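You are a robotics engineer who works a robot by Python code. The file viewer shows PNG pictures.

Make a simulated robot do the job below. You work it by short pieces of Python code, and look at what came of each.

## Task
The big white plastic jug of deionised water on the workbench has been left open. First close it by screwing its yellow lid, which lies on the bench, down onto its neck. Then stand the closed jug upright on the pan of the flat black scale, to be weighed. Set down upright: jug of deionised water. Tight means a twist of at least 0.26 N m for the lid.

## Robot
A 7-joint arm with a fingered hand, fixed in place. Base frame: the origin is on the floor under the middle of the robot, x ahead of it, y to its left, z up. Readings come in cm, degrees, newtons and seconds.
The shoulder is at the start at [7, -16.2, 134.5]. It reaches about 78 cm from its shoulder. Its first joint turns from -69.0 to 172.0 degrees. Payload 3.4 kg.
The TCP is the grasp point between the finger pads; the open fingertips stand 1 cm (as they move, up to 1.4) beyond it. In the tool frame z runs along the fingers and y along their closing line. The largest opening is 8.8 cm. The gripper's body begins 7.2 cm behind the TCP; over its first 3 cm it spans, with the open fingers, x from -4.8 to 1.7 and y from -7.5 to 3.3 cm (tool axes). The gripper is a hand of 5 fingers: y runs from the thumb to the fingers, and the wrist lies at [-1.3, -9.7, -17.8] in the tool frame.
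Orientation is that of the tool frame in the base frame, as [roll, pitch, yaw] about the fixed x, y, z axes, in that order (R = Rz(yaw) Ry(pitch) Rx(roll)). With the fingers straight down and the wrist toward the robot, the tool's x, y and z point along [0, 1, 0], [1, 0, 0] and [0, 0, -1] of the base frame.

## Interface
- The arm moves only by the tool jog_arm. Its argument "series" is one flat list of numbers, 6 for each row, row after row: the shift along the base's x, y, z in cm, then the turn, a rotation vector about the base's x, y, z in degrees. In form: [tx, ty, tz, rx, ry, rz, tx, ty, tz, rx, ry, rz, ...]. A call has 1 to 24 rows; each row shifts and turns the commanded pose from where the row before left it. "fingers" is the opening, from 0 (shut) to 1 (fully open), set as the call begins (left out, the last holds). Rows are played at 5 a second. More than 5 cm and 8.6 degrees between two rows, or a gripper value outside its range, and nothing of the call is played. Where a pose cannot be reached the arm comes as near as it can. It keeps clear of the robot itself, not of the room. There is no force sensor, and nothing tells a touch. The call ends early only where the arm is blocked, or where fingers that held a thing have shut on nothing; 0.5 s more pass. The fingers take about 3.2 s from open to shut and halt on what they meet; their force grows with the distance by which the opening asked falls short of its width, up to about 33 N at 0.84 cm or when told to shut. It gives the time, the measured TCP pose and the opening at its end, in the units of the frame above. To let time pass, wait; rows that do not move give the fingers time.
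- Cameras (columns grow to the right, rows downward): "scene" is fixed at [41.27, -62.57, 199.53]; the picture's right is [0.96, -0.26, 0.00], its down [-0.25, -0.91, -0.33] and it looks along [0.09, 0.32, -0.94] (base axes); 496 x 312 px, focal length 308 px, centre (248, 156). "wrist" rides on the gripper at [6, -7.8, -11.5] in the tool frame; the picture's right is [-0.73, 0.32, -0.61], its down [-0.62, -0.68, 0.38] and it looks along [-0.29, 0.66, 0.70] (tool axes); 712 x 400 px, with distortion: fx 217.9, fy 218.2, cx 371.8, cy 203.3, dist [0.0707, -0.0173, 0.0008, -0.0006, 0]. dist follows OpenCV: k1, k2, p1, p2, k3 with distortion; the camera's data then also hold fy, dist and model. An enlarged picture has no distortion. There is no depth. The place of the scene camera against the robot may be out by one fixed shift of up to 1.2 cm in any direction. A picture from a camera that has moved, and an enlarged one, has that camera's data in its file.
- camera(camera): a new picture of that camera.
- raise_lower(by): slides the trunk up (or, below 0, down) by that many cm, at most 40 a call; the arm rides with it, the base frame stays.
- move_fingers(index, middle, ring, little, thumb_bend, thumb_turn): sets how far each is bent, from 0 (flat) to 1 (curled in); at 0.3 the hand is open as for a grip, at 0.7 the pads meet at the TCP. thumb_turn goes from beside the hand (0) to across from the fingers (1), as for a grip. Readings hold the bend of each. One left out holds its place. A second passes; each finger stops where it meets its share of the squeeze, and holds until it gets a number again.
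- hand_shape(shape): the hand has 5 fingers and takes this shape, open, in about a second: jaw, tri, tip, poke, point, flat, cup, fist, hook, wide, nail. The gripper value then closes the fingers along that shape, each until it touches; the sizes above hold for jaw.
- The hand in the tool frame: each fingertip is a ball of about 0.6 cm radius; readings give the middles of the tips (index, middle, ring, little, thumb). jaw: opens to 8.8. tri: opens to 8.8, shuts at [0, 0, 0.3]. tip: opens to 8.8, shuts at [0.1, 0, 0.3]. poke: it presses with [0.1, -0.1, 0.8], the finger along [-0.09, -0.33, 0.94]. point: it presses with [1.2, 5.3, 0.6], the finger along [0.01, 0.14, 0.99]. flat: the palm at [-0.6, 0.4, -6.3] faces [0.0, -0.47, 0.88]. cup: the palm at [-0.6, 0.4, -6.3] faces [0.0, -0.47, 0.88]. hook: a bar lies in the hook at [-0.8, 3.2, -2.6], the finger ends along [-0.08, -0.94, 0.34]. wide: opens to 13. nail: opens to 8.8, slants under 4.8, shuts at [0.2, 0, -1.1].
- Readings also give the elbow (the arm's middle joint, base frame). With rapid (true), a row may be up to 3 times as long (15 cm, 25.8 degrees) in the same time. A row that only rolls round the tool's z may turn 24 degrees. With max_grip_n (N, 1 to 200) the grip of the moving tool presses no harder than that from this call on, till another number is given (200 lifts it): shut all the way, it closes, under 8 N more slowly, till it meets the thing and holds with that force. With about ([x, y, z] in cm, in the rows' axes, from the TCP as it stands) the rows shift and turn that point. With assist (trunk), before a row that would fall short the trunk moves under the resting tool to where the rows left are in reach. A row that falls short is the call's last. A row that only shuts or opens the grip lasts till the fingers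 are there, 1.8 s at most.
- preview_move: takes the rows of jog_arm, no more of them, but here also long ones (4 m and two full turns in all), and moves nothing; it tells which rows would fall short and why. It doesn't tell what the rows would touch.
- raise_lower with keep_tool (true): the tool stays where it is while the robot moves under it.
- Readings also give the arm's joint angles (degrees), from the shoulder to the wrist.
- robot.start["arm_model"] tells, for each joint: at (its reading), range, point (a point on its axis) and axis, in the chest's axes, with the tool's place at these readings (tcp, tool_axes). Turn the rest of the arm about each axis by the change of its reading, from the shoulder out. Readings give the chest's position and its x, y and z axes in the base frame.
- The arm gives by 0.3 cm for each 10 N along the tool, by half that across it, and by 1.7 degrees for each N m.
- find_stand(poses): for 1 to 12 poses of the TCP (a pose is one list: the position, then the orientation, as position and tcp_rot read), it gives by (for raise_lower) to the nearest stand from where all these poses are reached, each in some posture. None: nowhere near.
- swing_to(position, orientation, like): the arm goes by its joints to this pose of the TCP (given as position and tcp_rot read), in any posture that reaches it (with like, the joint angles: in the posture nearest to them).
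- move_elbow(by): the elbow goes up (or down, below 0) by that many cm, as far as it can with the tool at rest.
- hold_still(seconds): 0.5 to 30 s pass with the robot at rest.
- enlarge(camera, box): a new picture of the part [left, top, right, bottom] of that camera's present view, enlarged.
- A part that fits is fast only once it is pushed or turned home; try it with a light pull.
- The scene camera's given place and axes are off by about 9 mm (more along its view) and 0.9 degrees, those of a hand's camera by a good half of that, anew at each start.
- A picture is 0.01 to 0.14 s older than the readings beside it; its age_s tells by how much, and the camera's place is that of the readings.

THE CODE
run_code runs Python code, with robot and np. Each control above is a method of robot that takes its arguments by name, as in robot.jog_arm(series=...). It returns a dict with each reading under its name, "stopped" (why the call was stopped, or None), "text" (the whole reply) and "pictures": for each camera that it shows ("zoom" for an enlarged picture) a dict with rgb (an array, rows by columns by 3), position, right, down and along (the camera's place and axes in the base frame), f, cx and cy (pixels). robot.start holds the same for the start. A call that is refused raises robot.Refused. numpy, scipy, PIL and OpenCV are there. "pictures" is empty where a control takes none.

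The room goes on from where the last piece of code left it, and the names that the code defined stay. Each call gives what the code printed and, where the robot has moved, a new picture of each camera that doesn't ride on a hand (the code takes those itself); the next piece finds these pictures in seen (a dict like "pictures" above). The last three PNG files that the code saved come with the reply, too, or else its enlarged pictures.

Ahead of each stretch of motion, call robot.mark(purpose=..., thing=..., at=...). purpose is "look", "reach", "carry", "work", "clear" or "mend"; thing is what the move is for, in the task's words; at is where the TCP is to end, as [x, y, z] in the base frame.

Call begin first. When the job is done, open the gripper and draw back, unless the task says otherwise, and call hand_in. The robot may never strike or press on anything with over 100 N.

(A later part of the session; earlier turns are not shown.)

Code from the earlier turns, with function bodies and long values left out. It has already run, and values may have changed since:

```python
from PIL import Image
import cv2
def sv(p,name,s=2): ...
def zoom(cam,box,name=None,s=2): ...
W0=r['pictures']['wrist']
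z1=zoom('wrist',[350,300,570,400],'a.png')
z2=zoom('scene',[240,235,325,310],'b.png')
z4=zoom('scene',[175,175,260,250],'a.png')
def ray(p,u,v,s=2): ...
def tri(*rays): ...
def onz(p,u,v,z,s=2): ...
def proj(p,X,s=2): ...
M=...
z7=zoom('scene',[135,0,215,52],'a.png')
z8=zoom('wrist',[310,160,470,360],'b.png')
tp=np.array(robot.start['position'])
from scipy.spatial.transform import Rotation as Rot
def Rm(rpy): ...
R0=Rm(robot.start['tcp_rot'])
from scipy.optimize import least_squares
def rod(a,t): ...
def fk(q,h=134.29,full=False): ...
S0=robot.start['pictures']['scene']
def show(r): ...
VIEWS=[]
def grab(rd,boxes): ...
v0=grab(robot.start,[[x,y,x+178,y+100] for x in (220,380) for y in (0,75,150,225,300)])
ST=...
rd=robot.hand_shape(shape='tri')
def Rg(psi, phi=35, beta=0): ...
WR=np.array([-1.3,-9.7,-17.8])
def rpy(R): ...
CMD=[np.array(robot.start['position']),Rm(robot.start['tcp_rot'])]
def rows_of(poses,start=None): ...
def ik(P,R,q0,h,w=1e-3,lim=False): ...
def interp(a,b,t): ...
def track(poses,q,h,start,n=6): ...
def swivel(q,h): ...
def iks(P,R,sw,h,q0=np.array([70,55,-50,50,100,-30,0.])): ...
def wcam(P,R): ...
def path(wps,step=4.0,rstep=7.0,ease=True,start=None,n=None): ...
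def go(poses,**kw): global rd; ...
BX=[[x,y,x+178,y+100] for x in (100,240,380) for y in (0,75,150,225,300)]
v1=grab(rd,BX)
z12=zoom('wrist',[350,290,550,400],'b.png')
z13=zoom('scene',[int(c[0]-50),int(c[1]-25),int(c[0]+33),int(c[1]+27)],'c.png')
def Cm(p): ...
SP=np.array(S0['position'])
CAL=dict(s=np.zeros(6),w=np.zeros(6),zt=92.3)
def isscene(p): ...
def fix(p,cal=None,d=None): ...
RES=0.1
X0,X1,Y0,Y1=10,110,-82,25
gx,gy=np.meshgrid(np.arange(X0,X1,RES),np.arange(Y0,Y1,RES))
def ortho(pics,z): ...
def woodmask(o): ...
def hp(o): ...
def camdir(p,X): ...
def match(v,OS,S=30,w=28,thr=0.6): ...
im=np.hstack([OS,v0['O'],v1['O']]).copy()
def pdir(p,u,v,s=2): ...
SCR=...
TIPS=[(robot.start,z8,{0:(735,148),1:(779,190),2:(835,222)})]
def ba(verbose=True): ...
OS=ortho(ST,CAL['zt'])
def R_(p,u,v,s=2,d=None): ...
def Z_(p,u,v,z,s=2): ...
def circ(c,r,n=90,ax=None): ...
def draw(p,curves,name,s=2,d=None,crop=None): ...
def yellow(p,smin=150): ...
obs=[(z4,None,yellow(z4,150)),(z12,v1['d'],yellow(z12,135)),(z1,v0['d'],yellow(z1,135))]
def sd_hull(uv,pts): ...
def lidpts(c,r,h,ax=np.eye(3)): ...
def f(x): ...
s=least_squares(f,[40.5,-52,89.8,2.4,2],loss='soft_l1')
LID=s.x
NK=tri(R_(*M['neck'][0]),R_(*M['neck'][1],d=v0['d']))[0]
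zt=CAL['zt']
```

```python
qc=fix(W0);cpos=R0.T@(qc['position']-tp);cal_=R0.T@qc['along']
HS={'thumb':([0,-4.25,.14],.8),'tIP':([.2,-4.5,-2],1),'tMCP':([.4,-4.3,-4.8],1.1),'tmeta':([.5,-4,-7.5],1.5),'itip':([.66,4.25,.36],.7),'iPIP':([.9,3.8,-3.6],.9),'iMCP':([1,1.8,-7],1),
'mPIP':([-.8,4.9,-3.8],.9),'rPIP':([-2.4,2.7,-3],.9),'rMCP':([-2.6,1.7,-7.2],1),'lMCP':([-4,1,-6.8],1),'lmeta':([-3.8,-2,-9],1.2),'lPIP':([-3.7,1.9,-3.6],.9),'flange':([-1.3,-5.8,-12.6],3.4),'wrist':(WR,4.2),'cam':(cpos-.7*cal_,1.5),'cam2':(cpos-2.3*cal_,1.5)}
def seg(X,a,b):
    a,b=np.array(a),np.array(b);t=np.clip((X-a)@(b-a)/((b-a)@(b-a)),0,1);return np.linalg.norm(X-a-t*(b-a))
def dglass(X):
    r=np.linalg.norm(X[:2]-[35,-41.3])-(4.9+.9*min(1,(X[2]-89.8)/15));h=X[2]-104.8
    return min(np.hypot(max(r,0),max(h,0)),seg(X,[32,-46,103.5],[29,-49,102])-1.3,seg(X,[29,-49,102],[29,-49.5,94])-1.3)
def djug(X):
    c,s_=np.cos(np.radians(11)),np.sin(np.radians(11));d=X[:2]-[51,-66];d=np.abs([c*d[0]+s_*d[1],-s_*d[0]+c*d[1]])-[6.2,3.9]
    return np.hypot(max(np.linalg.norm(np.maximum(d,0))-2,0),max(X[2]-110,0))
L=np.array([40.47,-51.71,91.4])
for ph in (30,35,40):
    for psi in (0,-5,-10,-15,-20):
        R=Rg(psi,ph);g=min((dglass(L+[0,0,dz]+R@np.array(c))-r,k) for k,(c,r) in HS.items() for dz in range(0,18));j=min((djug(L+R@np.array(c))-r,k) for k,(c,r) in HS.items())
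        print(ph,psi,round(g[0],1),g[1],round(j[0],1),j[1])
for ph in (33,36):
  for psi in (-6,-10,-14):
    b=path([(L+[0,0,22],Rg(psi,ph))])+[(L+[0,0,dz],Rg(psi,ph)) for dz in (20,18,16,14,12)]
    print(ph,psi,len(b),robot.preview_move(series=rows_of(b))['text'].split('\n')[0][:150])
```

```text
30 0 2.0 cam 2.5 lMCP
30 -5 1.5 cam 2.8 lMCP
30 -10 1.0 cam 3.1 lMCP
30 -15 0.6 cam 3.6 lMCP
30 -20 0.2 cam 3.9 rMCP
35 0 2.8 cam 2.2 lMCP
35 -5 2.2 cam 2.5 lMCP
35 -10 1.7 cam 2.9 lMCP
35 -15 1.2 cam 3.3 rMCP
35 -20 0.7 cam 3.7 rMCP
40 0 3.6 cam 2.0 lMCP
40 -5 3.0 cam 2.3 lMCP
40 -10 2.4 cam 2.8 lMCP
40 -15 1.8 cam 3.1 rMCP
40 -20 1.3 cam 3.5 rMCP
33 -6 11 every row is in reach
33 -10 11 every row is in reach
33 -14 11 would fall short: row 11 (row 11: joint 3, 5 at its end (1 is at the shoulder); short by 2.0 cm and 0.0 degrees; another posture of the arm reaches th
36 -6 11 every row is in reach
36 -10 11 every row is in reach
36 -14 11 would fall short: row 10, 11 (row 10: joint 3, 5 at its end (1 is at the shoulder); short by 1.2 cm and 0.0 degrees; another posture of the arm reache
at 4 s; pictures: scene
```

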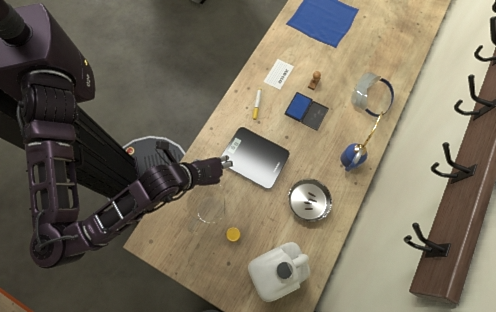

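```python
def tcp_for(c,psi,off=(0.0,0.2)):
    # TCP so that the point c (lid axis) lies at off=(along closing line, sideways) from it
    return np.array(c)-Rot.from_euler('z',psi,degrees=True).apply([off[0],off[1],0])
G=tcp_for([40.47,-51.71,91.45],-5)
go(path([(G+[0,5,24],Rg(-5.5,32)),(G+[0,0,19],Rg(-5))]))
v2=grab(rd,BX);sv(v2['full'],'a.png')
c=proj(S0,rd['position'],1)[0]
z15=zoom('scene',[int(c[0]-60),int(c[1]-10),int(c[0]+23),int(c[1]+42)],'b.png')
match(v2,OS,S=10,thr=.55);ba()
```

```text
t: 6.7
position: [40.25, -51.79, 110.44]
tcp_rot: [-179.9, -35.0, 85.2]
gripper_width: 7.19
shape: tri
bend: [0.37, 0.37, 0.95, 0.96, 0.38, 0.98]
fingertips: [[0.66, 4.25, 0.36], [-0.71, 4.17, 0.31], [-2.04, -0.68, -4.74], [-3.1, -0.72, -5.21], [-0.04, -4.25, 0.14]]
joint angles: [120.3, 89.4, -145.0, 61.8, 156.6, -55.6, -40.3]
elbow: [9.66, -46.96, 133.81]
joints allow a turn about the tool's z of: [100.0, 0.0]
trunk travel left (down, up): [-83.1, 10.9]
chest position: [0.05, -0.29, 134.56]
chest axes: [[1.0, 0.0, 0.0001], [0.0, 1.0, 0.0029], [-0.0001, -0.0029, 1.0]]
stopped None | off cmd [-0.2   0.12 -0.01] [0.01 0.08 0.26]
b.png (312, 496, 3) {'position': array([ 41.27, -62.57, 199.53]), 'right': array([ 0.96, -0.26,  0.  ]), 'down': array([-0.25, -0.91, -0.33]), 'along': array([ 0.09,  0.32, -0.94]), 'f': 1841.4, 'cx': 442.2, 'cy': -357.9, 'age_s': 0.109}
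102 [-0.06 -0.04  0.  ]
{'s': array([ 0.73, -0.41,  1.17,  0.1 ,  0.4 ,  0.26]), 'w': array([-0.88, -0.25, -0.29,  0.32, -0.44,  0.36]), 'zt': np.float64(89.89115152191108), 'sc': array([[ -0.01,   0.39,  -9.47],
       [ -2.46,   0.38,  -9.45],
       [ -2.46,  -2.12, -11.24],
       [ -0.03,  -2.12, -11.  ]])} 
sd [0.25 0.2  0.35 0.07 0.09 0.06 0.13 0.13 0.28 0.06 0.06 0.07 0.15] 
dv [[ 0.    0.   -0.01 -0.03  0.09  0.06]
 [ 0.06  0.    0.02  0.02 -0.06 -0.04]
 [-0.07 -0.   -0.    0.02  0.01 -0.05]] 
res [np.float64(0.013049742456061292), np.float64(0.019492221327954688), np.float64(0.019383232509075723)] [ 0.04 -0.01  0.05 -0.01  0.06 -0.01 -0.05  0.01 -0.05  0.01 -0.06  0.01
  0.    0.  ] [-0.07  0.06 -0.11 -0.03 -0.07  0.02]
at 7 s; pictures: scene, a.png, b.png
```

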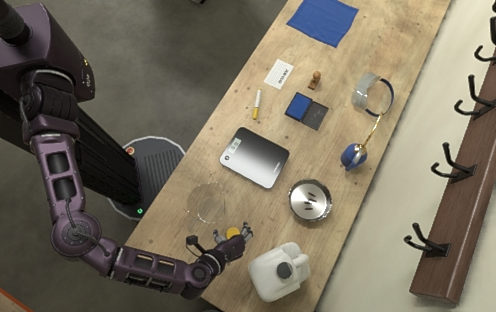

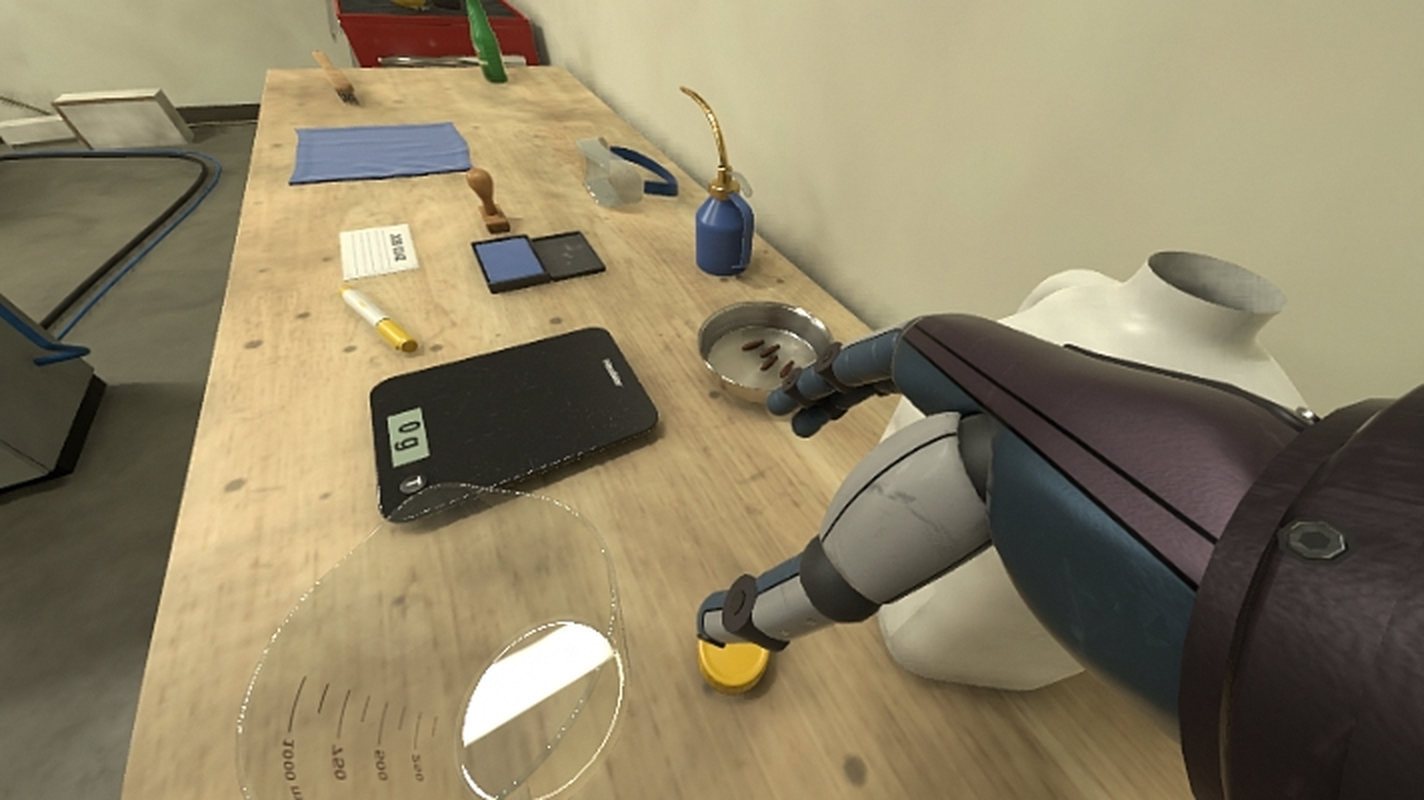

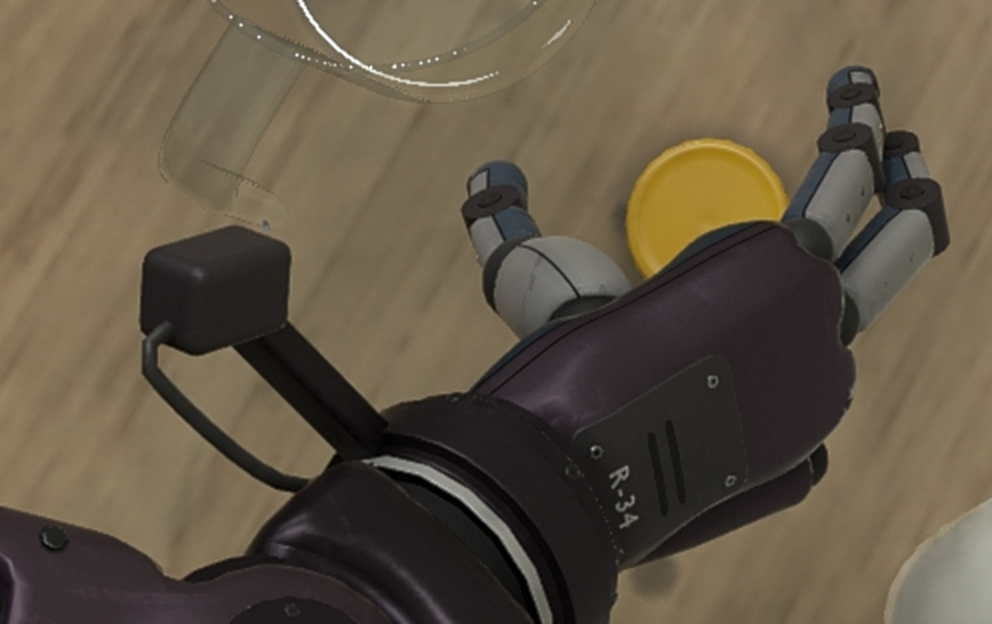

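```python
SCR.append((v2['rd'],z15,{0:(712,381),1:(730,481),3:(596,452)}))
z16=zoom('wrist',[540,105,680,205],'a.png')
z17=zoom('wrist',[320,160,450,345],'b.png')
ba()
print('lid',tri(R_(z4,627,496),R_(z1,437,680,d=v0['d']),R_(z12,550,466,d=v1['d'])))
obs=[(z4,None,yellow(z4,150)),(z12,v1['d'],yellow(z12,135)),(z1,v0['d'],yellow(z1,135))]
s=least_squares(f,LID,loss='soft_l1');print(s.x);LID=s.x
NK=tri(R_(*M['neck'][0]),R_(*M['neck'][1],d=v0['d']))[0];print(NK)
draw(z16,[circ(NK,2.11),circ(NK-[0,0,1],2.11)],'a.png',d=v2['d'])
def tipcirc(p,g,r=.6):
    out=[]
    for t in g['fingertips']:
        X=np.array(g['position'])+Rm(g['tcp_rot'])@np.array(t);n=X-fix(p)['position'];n/=np.linalg.norm(n);a=np.cross(n,[1,0,0]);a/=np.linalg.norm(a)
        out.append(circ(X,r,40,np.stack([a,np.cross(n,a),n],1)))
    return out
draw(z17,tipcirc(z17,rd),'b.png');draw(z15,tipcirc(z15,rd),'c.png')
```

```text
a.png (398, 712, 3) {'position': array([ 32.44, -52.86, 123.23]), 'right': array([ 0.24, -0.97,  0.08]), 'down': array([-0.7 , -0.23, -0.67]), 'along': array([ 0.67,  0.1 , -0.74]), 'f': 903.2, 'cx': -577.0, 'cy': 391.2, 'age_s': 0.108}
b.png (398, 712, 3) {'position': array([ 32.44, -52.86, 123.23]), 'right': array([ 0.24, -0.97,  0.08]), 'down': array([-0.7 , -0.23, -0.67]), 'along': array([ 0.67,  0.1 , -0.74]), 'f': 478.8, 'cx': 327.4, 'cy': 94.8, 'age_s': 0.108}
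{'s': array([ 0.7 , -0.44,  1.15,  0.1 ,  0.39,  0.24]), 'w': array([-0.9 , -0.25, -0.33,  0.32, -0.45,  0.34]), 'zt': np.float64(89.9154746319292), 'sc': array([[ -0.  ,   0.35,  -9.53],
       [ -2.45,   0.33,  -9.5 ],
       [ -2.43,  -2.16, -11.26],
       [  0.03,  -2.15, -11.37]])} 
sd [0.24 0.2  0.35 0.07 0.09 0.05 0.13 0.13 0.27 0.06 0.06 0.07 0.15] 
dv [[-0.    0.   -0.01 -0.03  0.08  0.06]
 [ 0.06  0.    0.02  0.02 -0.06 -0.04]
 [-0.06  0.   -0.    0.02  0.01 -0.05]] 
res [np.float64(0.012619344662850307), np.float64(0.019569065702418623), np.float64(0.018730339786740765)] [ 0.04 -0.02  0.04 -0.02  0.07 -0.01 -0.05  0.04 -0.06  0.03 -0.07  0.01
 -0.03  0.01  0.01 -0.03  0.01 -0.02  0.03 -0.01] [-0.05  0.06 -0.1  -0.04 -0.05  0.02]
lid (array([ 40.46, -51.61,  92.18]), array([0.03, 0.07, 0.09]))
[ 40.49 -51.63  89.88   2.33   2.23]
[ 51.12 -65.97 115.4 ]
at 7 s; pictures: a.png, b.png, c.png
```

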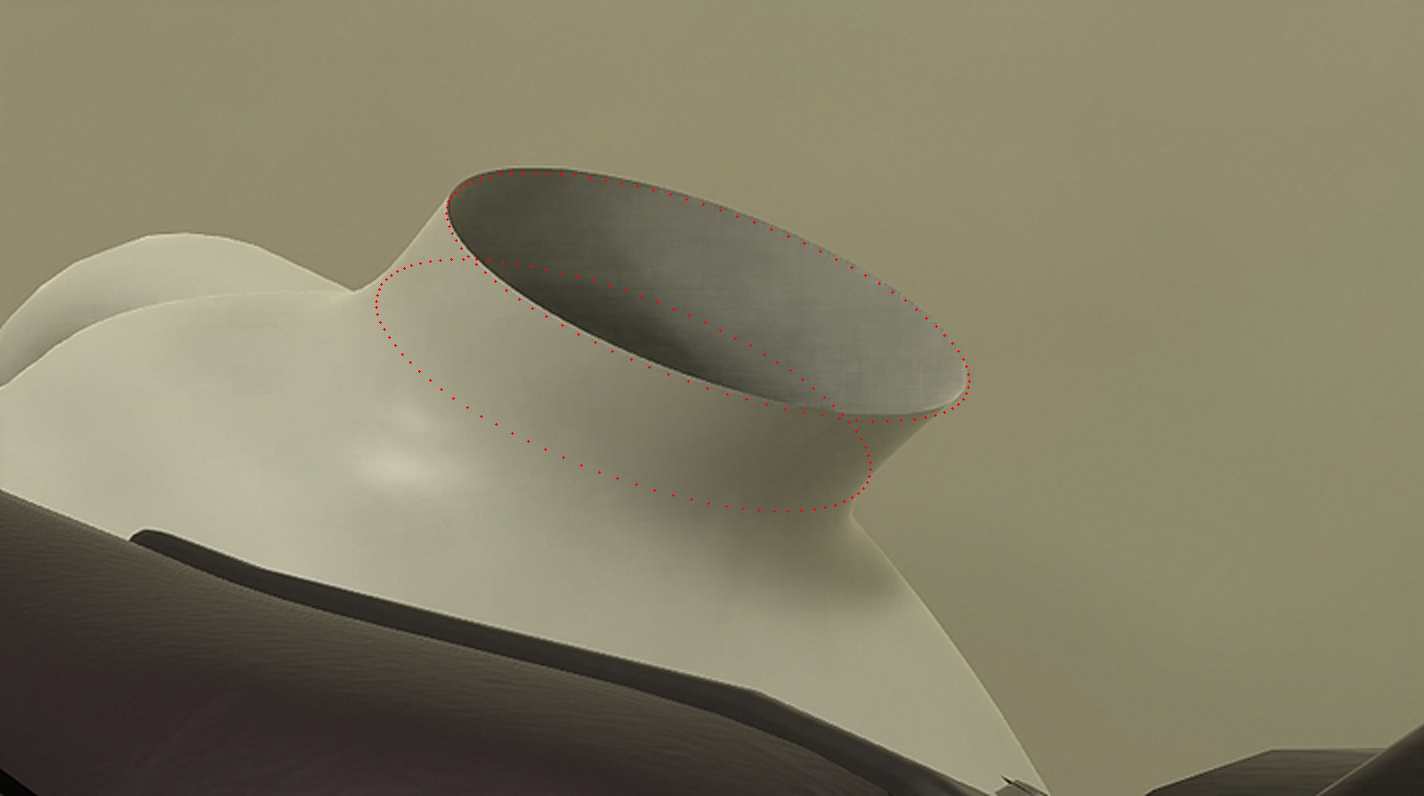

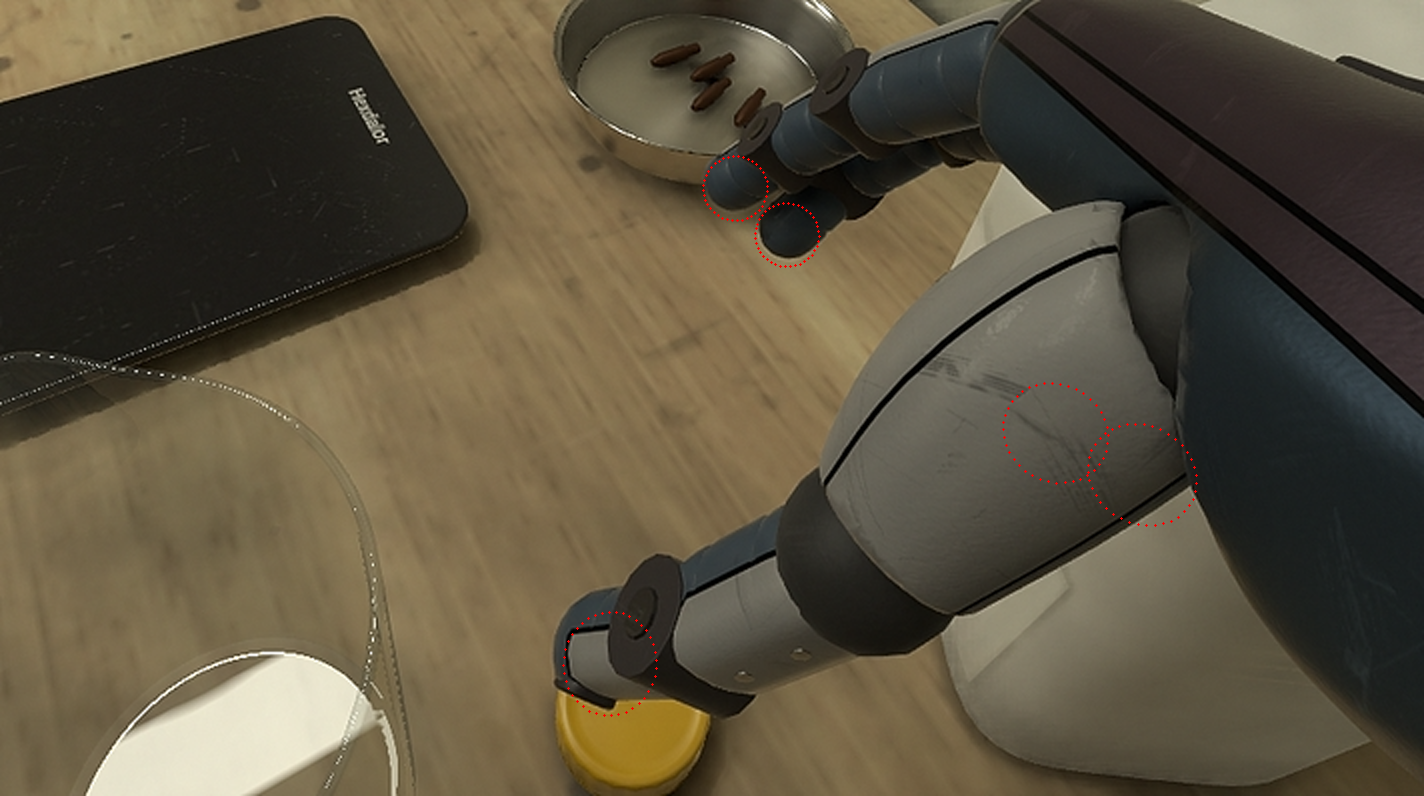

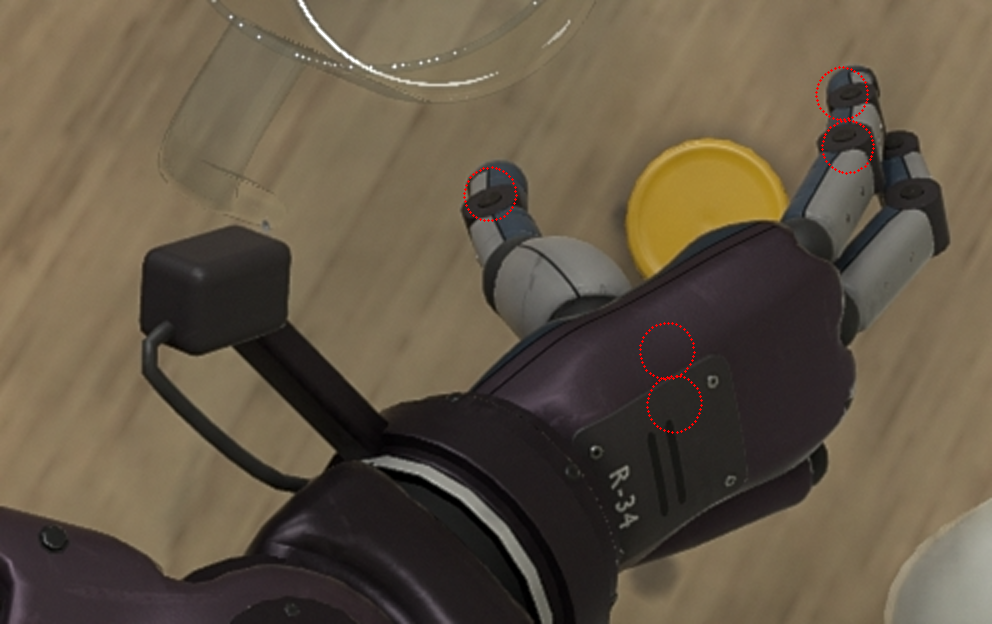

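```python
for _ in range(3):
    TIPS.append((v2['rd'],z17,{0:(735,178),1:(789,228),4:(607,645)}))
TIPS.append((v2['rd'],z15,{0:(852,91),4:(498,190)}))
ba(False);print(CAL)
s=least_squares(f,LID,loss='soft_l1');print(s.x);LID=s.x
robot.mark(purpose='reach',thing='yellow lid',at=[40.3,-51.8,91.5])
rd=robot.raise_lower(by=-15);show(rd);CMD[0]=CMD[0]-[0,0,15]
v3=grab(rd,BX);sv(v3['full'],'a.png')
z18=zoom('scene',[175,208,258,260],'b.png')
match(v3,OS,S=10,thr=.55);ba()
s=least_squares(f,LID,loss='soft_l1');print(s.x);LID=s.x
z19=zoom('wrist',[300,170,460,330]);draw(z19,[lidpts(LID[:3],*LID[3:])]+tipcirc(z19,rd),'c.png')
```

```text
{'s': array([ 0.53, -0.35,  1.09,  0.11,  0.4 ,  0.24]), 'w': array([-0.9 , -0.12, -0.47,  0.32, -0.45,  0.34]), 'zt': np.float64(89.93216202380242), 'sc': array([[ -0.05,   0.17,  -9.57],
       [ -2.5 ,   0.16,  -9.54],
       [ -2.49,  -2.34, -11.31],
       [ -0.03,  -2.33, -11.4 ]])}
[ 40.31 -51.66  89.91   2.33   2.23]
t: 9.0
position: [40.32, -51.7, 95.64]
tcp_rot: [-179.9, -35.0, 84.9]
gripper_width: 7.19
shape: tri
bend: [0.37, 0.37, 0.95, 0.96, 0.38, 0.98]
fingertips: [[0.66, 4.25, 0.36], [-0.71, 4.17, 0.31], [-2.04, -0.68, -4.74], [-3.1, -0.72, -5.21], [-0.04, -4.25, 0.14]]
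joint angles: [117.1, 89.6, -141.1, 62.0, 155.8, -55.7, -39.6]
elbow: [9.62, -46.86, 118.79]
trunk travel left (down, up): [-68.1, 25.9]
chest position: [-0.05, -0.34, 119.36]
chest axes: [[1.0, 0.0, 0.0001], [0.0, 1.0, 0.0027], [-0.0001, -0.0027, 1.0]]
b.png (312, 496, 3) {'position': array([ 41.27, -62.57, 199.53]), 'right': array([ 0.96, -0.26,  0.  ]), 'down': array([-0.25, -0.91, -0.33]), 'along': array([ 0.09,  0.32, -0.94]), 'f': 1841.4, 'cx': 436.2, 'cy': -310.1, 'age_s': 0.108}
68 [0.58 0.22 0.  ]
{'s': array([ 0.53, -0.35,  1.01,  0.11,  0.39,  0.25]), 'w': array([-0.9 , -0.13, -0.51,  0.33, -0.45,  0.37]), 'zt': np.float64(89.92203116305721), 'sc': array([[ -0.05,   0.15,  -9.61],
       [ -2.5 ,   0.14,  -9.59],
       [ -2.48,  -2.36, -11.36],
       [ -0.02,  -2.35, -11.44]])} 
sd [0.17 0.16 0.24 0.06 0.09 0.05 0.07 0.07 0.17 0.05 0.06 0.06 0.12] 
dv [[-0.01  0.01 -0.01 -0.04  0.1   0.08]
 [ 0.05 -0.01  0.01  0.01 -0.05 -0.02]
 [-0.08 -0.   -0.01  0.01  0.02 -0.04]
 [ 0.03  0.01  0.02  0.05 -0.04 -0.06]] 
res [np.float64(0.012817355219676689), np.float64(0.019587922372405416), np.float64(0.018661172827372164), np.float64(0.02143205618128847)] [ 0.04 -0.02  0.04 -0.02  0.06 -0.01 -0.05  0.03 -0.06  0.03 -0.07  0.01
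 -0.03  0.01  0.01 -0.03  0.02 -0.02  0.04 -0.01] [-0.07 -0.04 -0.12 -0.14 -0.09 -0.09 -0.01  0.08 -0.06  0.01  0.07  0.05
 -0.01  0.08 -0.06  0.01  0.07  0.05 -0.01  0.08 -0.06  0.01  0.07  0.05
 -0.01 -0.01  0.   -0.  ]
[ 40.3  -51.67  89.9    2.34   2.23]
None (398, 712, 3) {'position': array([ 32.42, -52.82, 108.3 ]), 'right': array([ 0.24, -0.97,  0.08]), 'down': array([-0.71, -0.23, -0.67]), 'along': array([ 0.67,  0.1 , -0.74]), 'f': 552.0, 'cx': 335.5, 'cy': 83.9, 'age_s': 0.107}
at 9 s; pictures: scene, a.png, b.png, c.png
```

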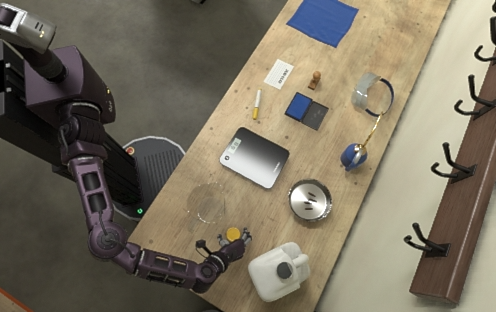

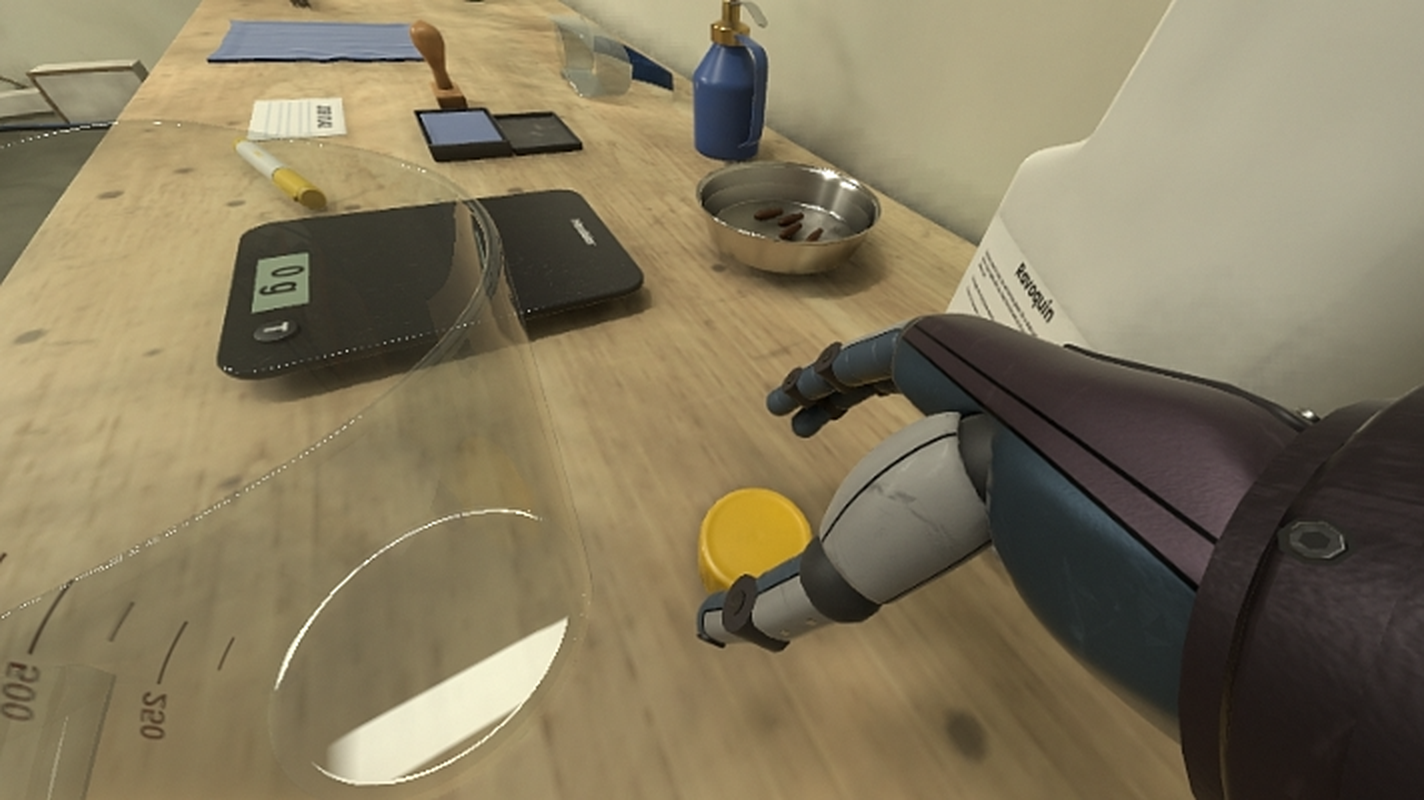

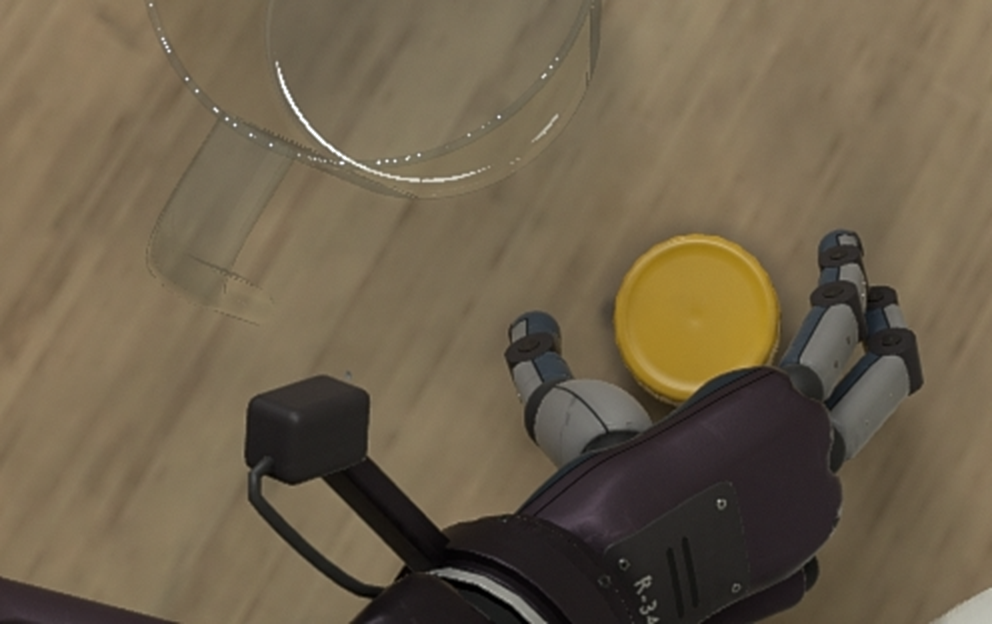

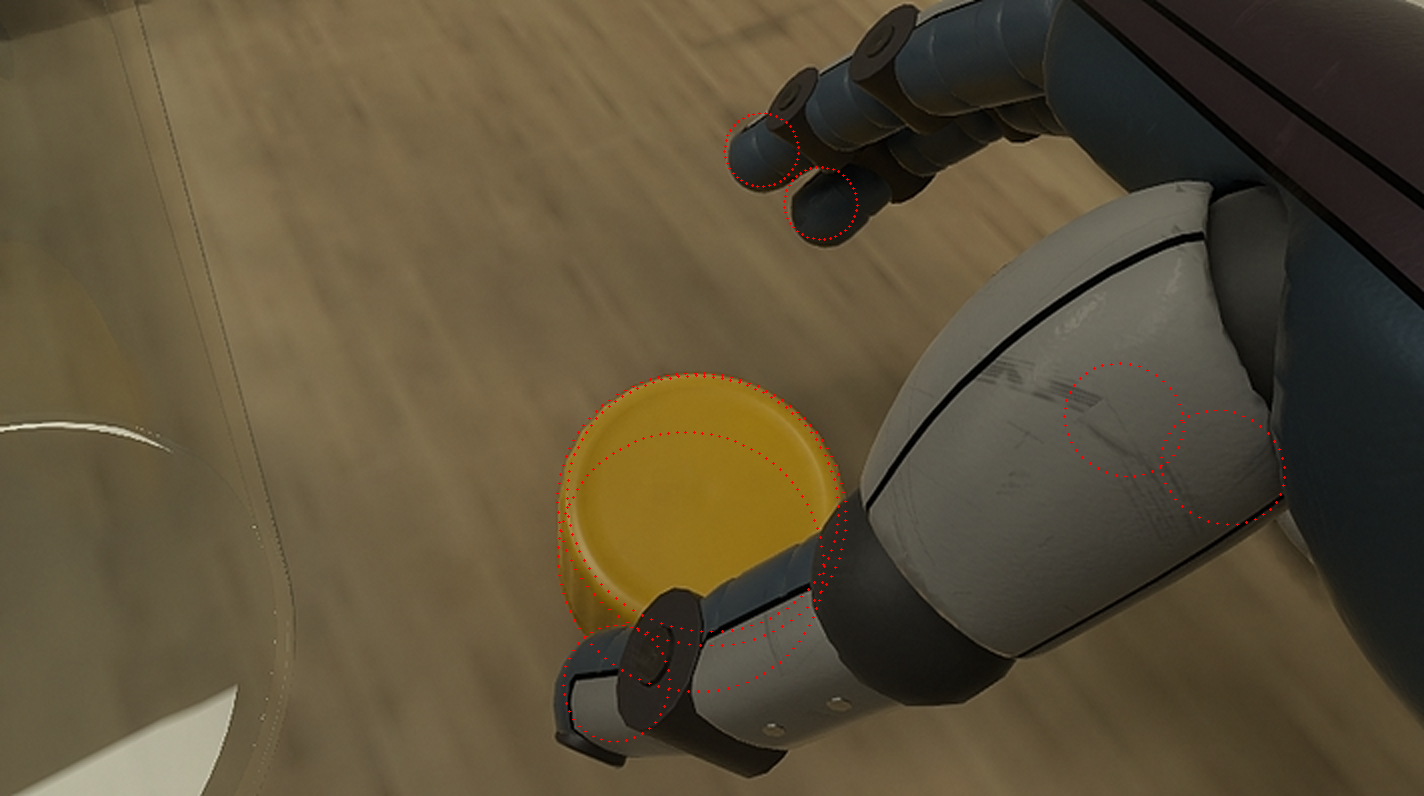

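```python
CMD[0]=np.array(rd['position'])+[0.05,-0.05,-0.05]
G=tcp_for([40.3,-51.67,91.5],-5)
ps=path([(G,Rg(-5))],step=1.6)
print(robot.preview_move(series=rows_of(ps))['text'])
go(ps,fingers=0.72)
z19=zoom('wrist',[300,170,460,330]);draw(z19,[lidpts(LID[:3],*LID[3:])]+tipcirc(z19,rd),'c.png')
z18=zoom('scene',[175,208,258,260],'b.png')
def tipsw(g): return np.array(g['position'])+np.array(g['fingertips'])@Rm(g['tcp_rot']).T
print(tipsw(rd)-LID[:3])
```

```text
every row is in reach
fingertips at the last pose, as now bent (base frame): [[44.5, -51.5, 91.4], [44.3, -52.7, 90.7], [39.2, -56.3, 94.0], [39.0, -57.4, 93.9], [35.9, -51.4, 91.2]]
t: 11.0
position: [40.13, -51.91, 91.31]
tcp_rot: [180.0, -35.0, 85.0]
gripper_width: 6.44
shape: tri
bend: [0.41, 0.42, 0.95, 0.96, 0.41, 0.99]
fingertips: [[0.74, 3.83, 0.4], [-0.65, 3.72, 0.25], [-2.08, -0.59, -4.58], [-3.05, -0.72, -5.23], [-0.01, -3.82, 0.3]]
joint angles: [59.1, 85.6, -91.3, 56.3, 164.7, -54.6, -48.6]
elbow: [11.29, -46.7, 116.49]
joints allow a turn about the tool's z of: [90.0, 0.0]
trunk travel left (down, up): [-68.1, 25.9]
chest position: [-0.08, -0.32, 119.36]
chest axes: [[1.0, 0.0, 0.0004], [0.0, 1.0, 0.0025], [-0.0004, -0.0025, 1.0]]
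stopped None | off cmd [-0.15 -0.04 -0.19] [ 0. -0.  0.]
None (398, 712, 3) {'position': array([ 32.17, -53.04, 104.05]), 'right': array([ 0.24, -0.97,  0.08]), 'down': array([-0.7 , -0.23, -0.67]), 'along': array([ 0.67,  0.1 , -0.74]), 'f': 552.0, 'cx': 335.5, 'cy': 83.9, 'age_s': 0.119}
b.png (312, 496, 3) {'position': array([ 41.27, -62.57, 199.53]), 'right': array([ 0.96, -0.26,  0.  ]), 'down': array([-0.25, -0.91, -0.33]), 'along': array([ 0.09,  0.32, -0.94]), 'f': 1841.4, 'cx': 436.2, 'cy': -310.1, 'age_s': 0.12}
[[ 3.72  0.26  1.51]
 [ 3.5  -0.96  0.83]
 [-1.13 -4.51  3.97]
 [-1.36 -5.66  3.95]
 [-3.96  0.25  1.16]]
at 11 s; pictures: scene, c.png, b.png
```

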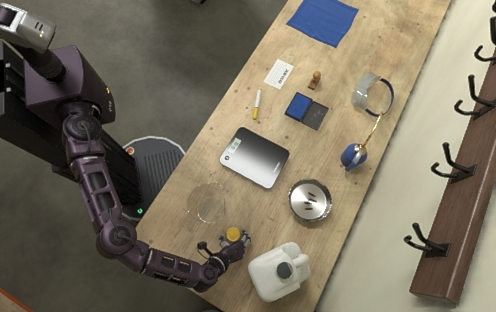

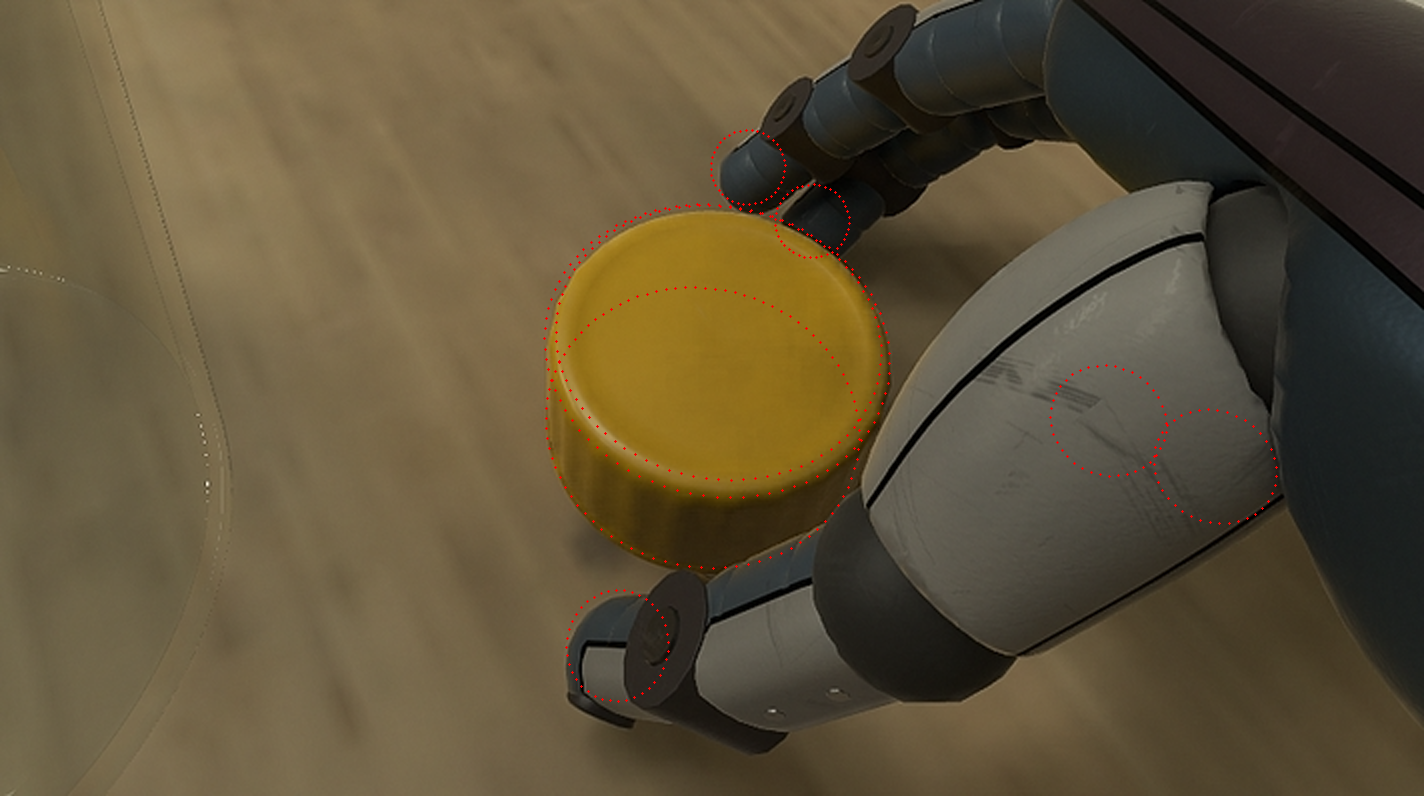

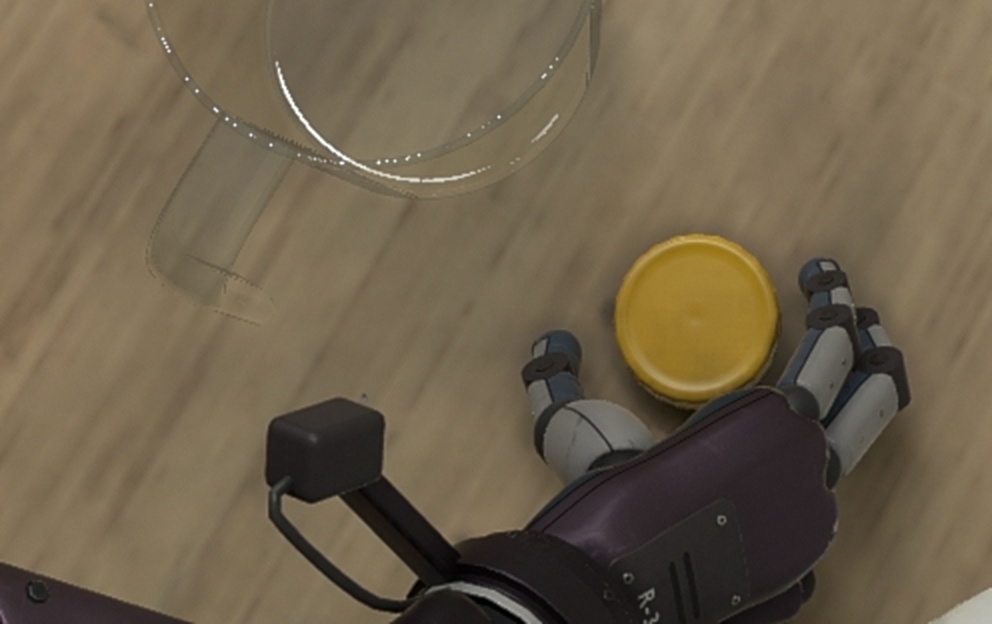

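```python
def still(**kw): return go([tuple(CMD)],**kw)
still(fingers=0,max_grip_n=16)
z19=zoom('wrist',[300,170,460,330]);draw(z19,[lidpts(LID[:3],*LID[3:])]+tipcirc(z19,rd),'c.png')
z18=zoom('scene',[175,208,258,260],'b.png')
print(tipsw(rd)-LID[:3])
```

```text
t: 13.3
position: [40.17, -52.02, 91.4]
tcp_rot: [179.9, -35.0, 85.0]
gripper_width: 3.92
shape: tri
bend: [0.52, 0.53, 0.98, 0.99, 0.53, 1.0]
fingertips: [[0.69, 2.53, 0.38], [-0.68, 2.58, 0.25], [-2.12, -0.55, -4.94], [-2.96, -0.66, -5.49], [0.07, -2.82, 0.31]]
joint angles: [59.1, 85.5, -91.2, 56.2, 164.8, -54.6, -48.7]
elbow: [11.25, -46.56, 116.69]
joints allow a turn about the tool's z of: [90.0, 0.0]
trunk travel left (down, up): [-68.1, 25.9]
chest position: [-0.04, -0.31, 119.36]
chest axes: [[1.0, 0.0, 0.0], [0.0, 1.0, 0.0024], [0.0, -0.0024, 1.0]]
stopped None | off cmd [-0.11 -0.15 -0.1 ] [-0.01 -0.08 -0.06]
None (398, 712, 3) {'position': array([ 32.2 , -53.1 , 104.09]), 'right': array([ 0.24, -0.97,  0.08]), 'down': array([-0.7 , -0.23, -0.67]), 'along': array([ 0.67,  0.1 , -0.74]), 'f': 552.0, 'cx': 335.5, 'cy': 83.9, 'age_s': 0.105}
b.png (312, 496, 3) {'position': array([ 41.27, -62.57, 199.53]), 'right': array([ 0.96, -0.26,  0.  ]), 'down': array([-0.25, -0.91, -0.33]), 'along': array([ 0.09,  0.32, -0.94]), 'f': 1841.4, 'cx': 436.2, 'cy': -310.1, 'age_s': 0.106}
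[[ 2.46  0.2   1.59]
 [ 2.41 -0.99  0.91]
 [-1.08 -4.86  4.33]
 [-1.28 -5.85  4.3 ]
 [-2.92  0.13  1.28]]
at 13 s; pictures: scene, c.png, b.png
```

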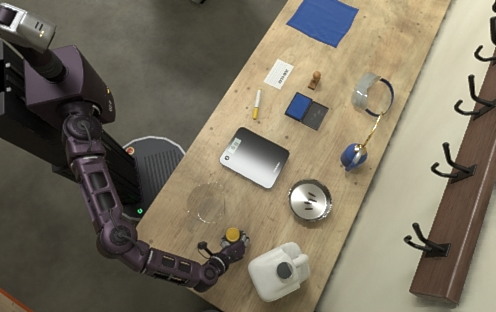

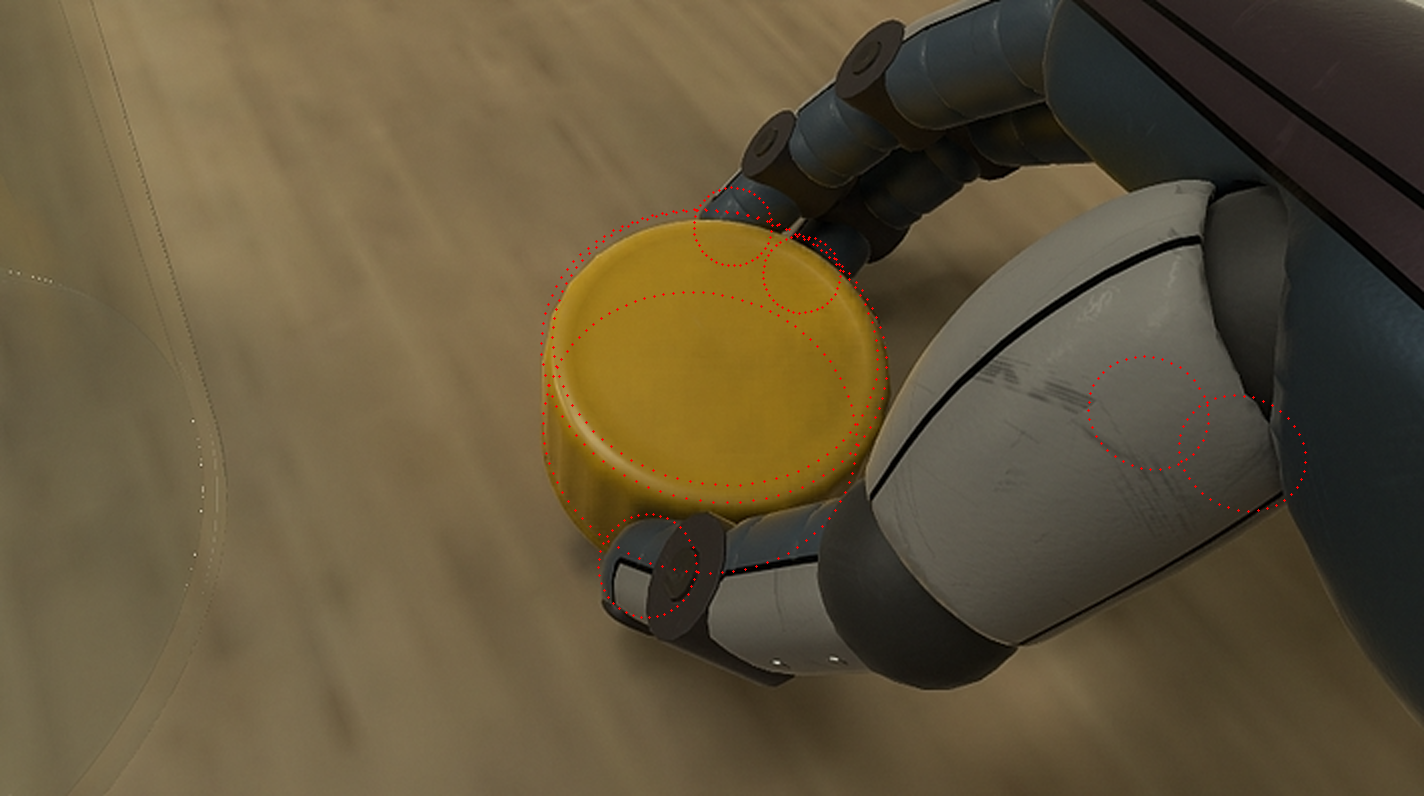

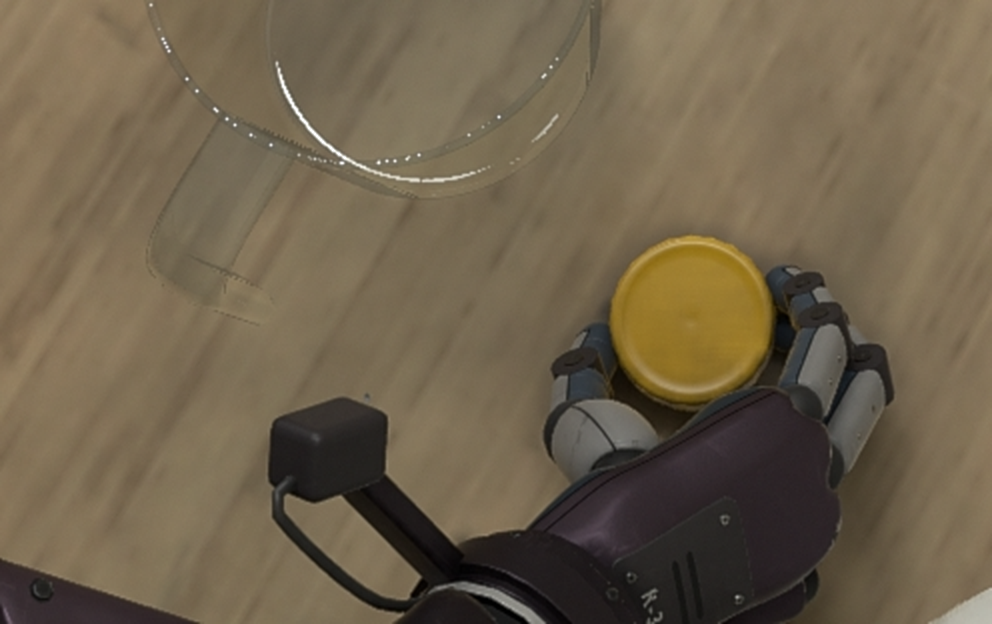

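```python
zg=z19;g_grip=rd
NK=np.array([50.95,-66.0,115.5])
for up in (12,15,18):
    dz=np.array([0,0,-up])
    ps=[(CMD[0]+[0,0,10],Rg(-10)),(NK+[-4,5,6]+dz,Rg(-40))]+[(tcp_for(NK+[0,0,1]+dz,psi,(-.1,.3)),Rg(psi)) for psi in list(range(-52,-66,-2))+[-80,-100,-120]+list(range(-132,-152,-2))]
    print(up,robot.preview_move(series=rows_of(ps))['text'].split('\n')[0][:200])
print({i+3:p for i,p in enumerate(list(range(-52,-66,-2))+[-80,-100,-120]+list(range(-132,-152,-2)))})
for psi in (-54,-56,-58,-60,-138,-140,-142,-144,-146): print(psi,np.linalg.norm(tcp_for(NK+[0,0,1],psi,(-.1,.3))+Rg(psi)@WR-[6.95,-16.3,134.3]))
```

```text
12 would fall short: row 22 (row 22: the arm is stretched; short by 0.2 cm and 3.0 degrees; no clear posture reaches the last pose from here; it does with the tool turned by [-10.0, -26.0, 12.0] degrees 
15 would fall short: row 22 (row 22: the arm is stretched; short by 0.2 cm and 3.0 degrees; no clear posture reaches the last pose from here; it does with the tool turned by [-10.0, -26.0, 12.0] degrees 
18 would fall short: row 3, 22 (row 3: the arm is stretched; short by 0.6 cm and 1.0 degrees; no clear posture reaches the last pose from here; it does with the tool turned by [-10.0, -26.0, 12.0] degree
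{3: -52, 4: -54, 5: -56, 6: -58, 7: -60, 8: -62, 9: -64, 10: -80, 11: -100, 12: -120, 13: -132, 14: -134, 15: -136, 16: -138, 17: -140, 18: -142, 19: -144, 20: -146, 21: -148, 22: -150}
-54 56.84718478557804
-56 56.4213151287724
-58 56.008138180525435
-60 55.608445751982885
-138 55.683842899221666
-140 56.08617642922863
-142 56.501843422431655
-144 56.930051058725624
-146 57.370002777648324
at 13 s; pictures: scene
```

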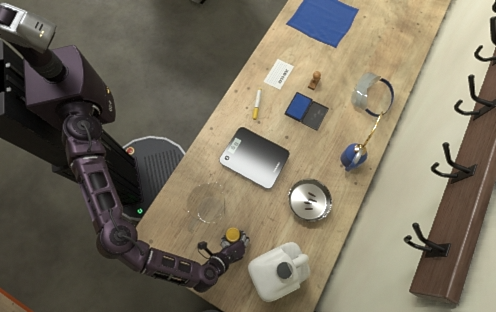

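```python
robot.mark(purpose='carry',thing='yellow lid',at=[50.8,-66.2,116.5])
rd=robot.raise_lower(by=15);show(rd);CMD[0]=np.array(rd['position'])
H=tcp_for(NK+[0,0,4.3],-57,(-.05,.3))
ps=path([([41,-53,115],Rg(-15)),([45.5,-59.5,120.3],Rg(-37)),(H,Rg(-57))])
print(min(djug(p+R@np.array(c))-r for p,R in ps for c,r in HS.values()))
t=robot.preview_move(series=rows_of(ps))['text'];print(t)
if t.startswith('every'):
    go(ps)
    v4=grab(rd,BX);sv(v4['full'],'a.png')
    z20=zoom('wrist',[300,170,460,330],'b.png')
    z21=zoom('scene',[240,244,323,296],'c.png')
```

```text
t: 15.8
position: [40.05, -51.78, 106.12]
tcp_rot: [-179.8, -35.0, 84.9]
gripper_width: 3.92
shape: tri
bend: [0.52, 0.53, 1.0, 1.0, 0.53, 1.0]
fingertips: [[0.77, 2.58, 0.32], [-0.65, 2.5, 0.28], [-2.07, -0.4, -5.5], [-3.09, -0.41, -6.04], [0.07, -2.82, 0.31]]
joint angles: [57.4, 85.6, -89.1, 56.4, 164.0, -54.7, -48.1]
elbow: [11.58, -46.73, 131.35]
trunk travel left (down, up): [-83.1, 10.9]
chest position: [0.09, -0.47, 134.26]
chest axes: [[1.0, 0.0, -0.0002], [0.0, 1.0, 0.003], [0.0002, -0.003, 1.0]]
3.0994363905385303
every row is in reach
fingertips at the last pose, as now bent (base frame): [[52.9, -68.1, 120.1], [51.9, -68.7, 119.4], [46.5, -68.7, 123.3], [45.6, -69.3, 123.2], [49.5, -63.9, 119.8]]
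t: 19.2
position: [50.96, -66.45, 120.03]
tcp_rot: [179.9, -35.0, 33.0]
gripper_width: 3.88
shape: tri
bend: [0.52, 0.52, 1.0, 1.0, 0.55, 1.0]
fingertips: [[0.74, 2.57, 0.3], [-0.74, 2.51, 0.43], [-2.07, -0.4, -5.5], [-3.09, -0.41, -6.04], [-0.02, -2.78, 0.25]]
joint angles: [75.8, 74.3, -64.1, 36.1, 97.9, -48.2, 22.4]
elbow: [17.8, -45.0, 132.77]
joints allow a turn about the tool's z of: [30.0, -10.0]
trunk travel left (down, up): [-83.1, 10.9]
chest position: [0.1, -0.46, 134.26]
chest axes: [[1.0, 0.0, -0.0003], [0.0, 1.0, 0.0029], [0.0003, -0.0029, 1.0]]
stopped None | off cmd [ 0.23 -0.24  0.23] [-0.07 -0.04 -0.06]
b.png (398, 712, 3) {'position': array([ 45.2 , -60.84, 132.85]), 'right': array([-0.62, -0.78,  0.08]), 'down': array([-0.61,  0.41, -0.67]), 'along': array([ 0.49, -0.46, -0.74]), 'f': 552.0, 'cx': 335.5, 'cy': 83.9, 'age_s': 0.104}
c.png (312, 496, 3) {'position': array([ 41.27, -62.57, 199.53]), 'right': array([ 0.96, -0.26,  0.  ]), 'down': array([-0.25, -0.91, -0.33]), 'along': array([ 0.09,  0.32, -0.94]), 'f': 1841.4, 'cx': 47.8, 'cy': -525.3, 'age_s': 0.105}
at 19 s; pictures: scene, a.png, b.png, c.png
```

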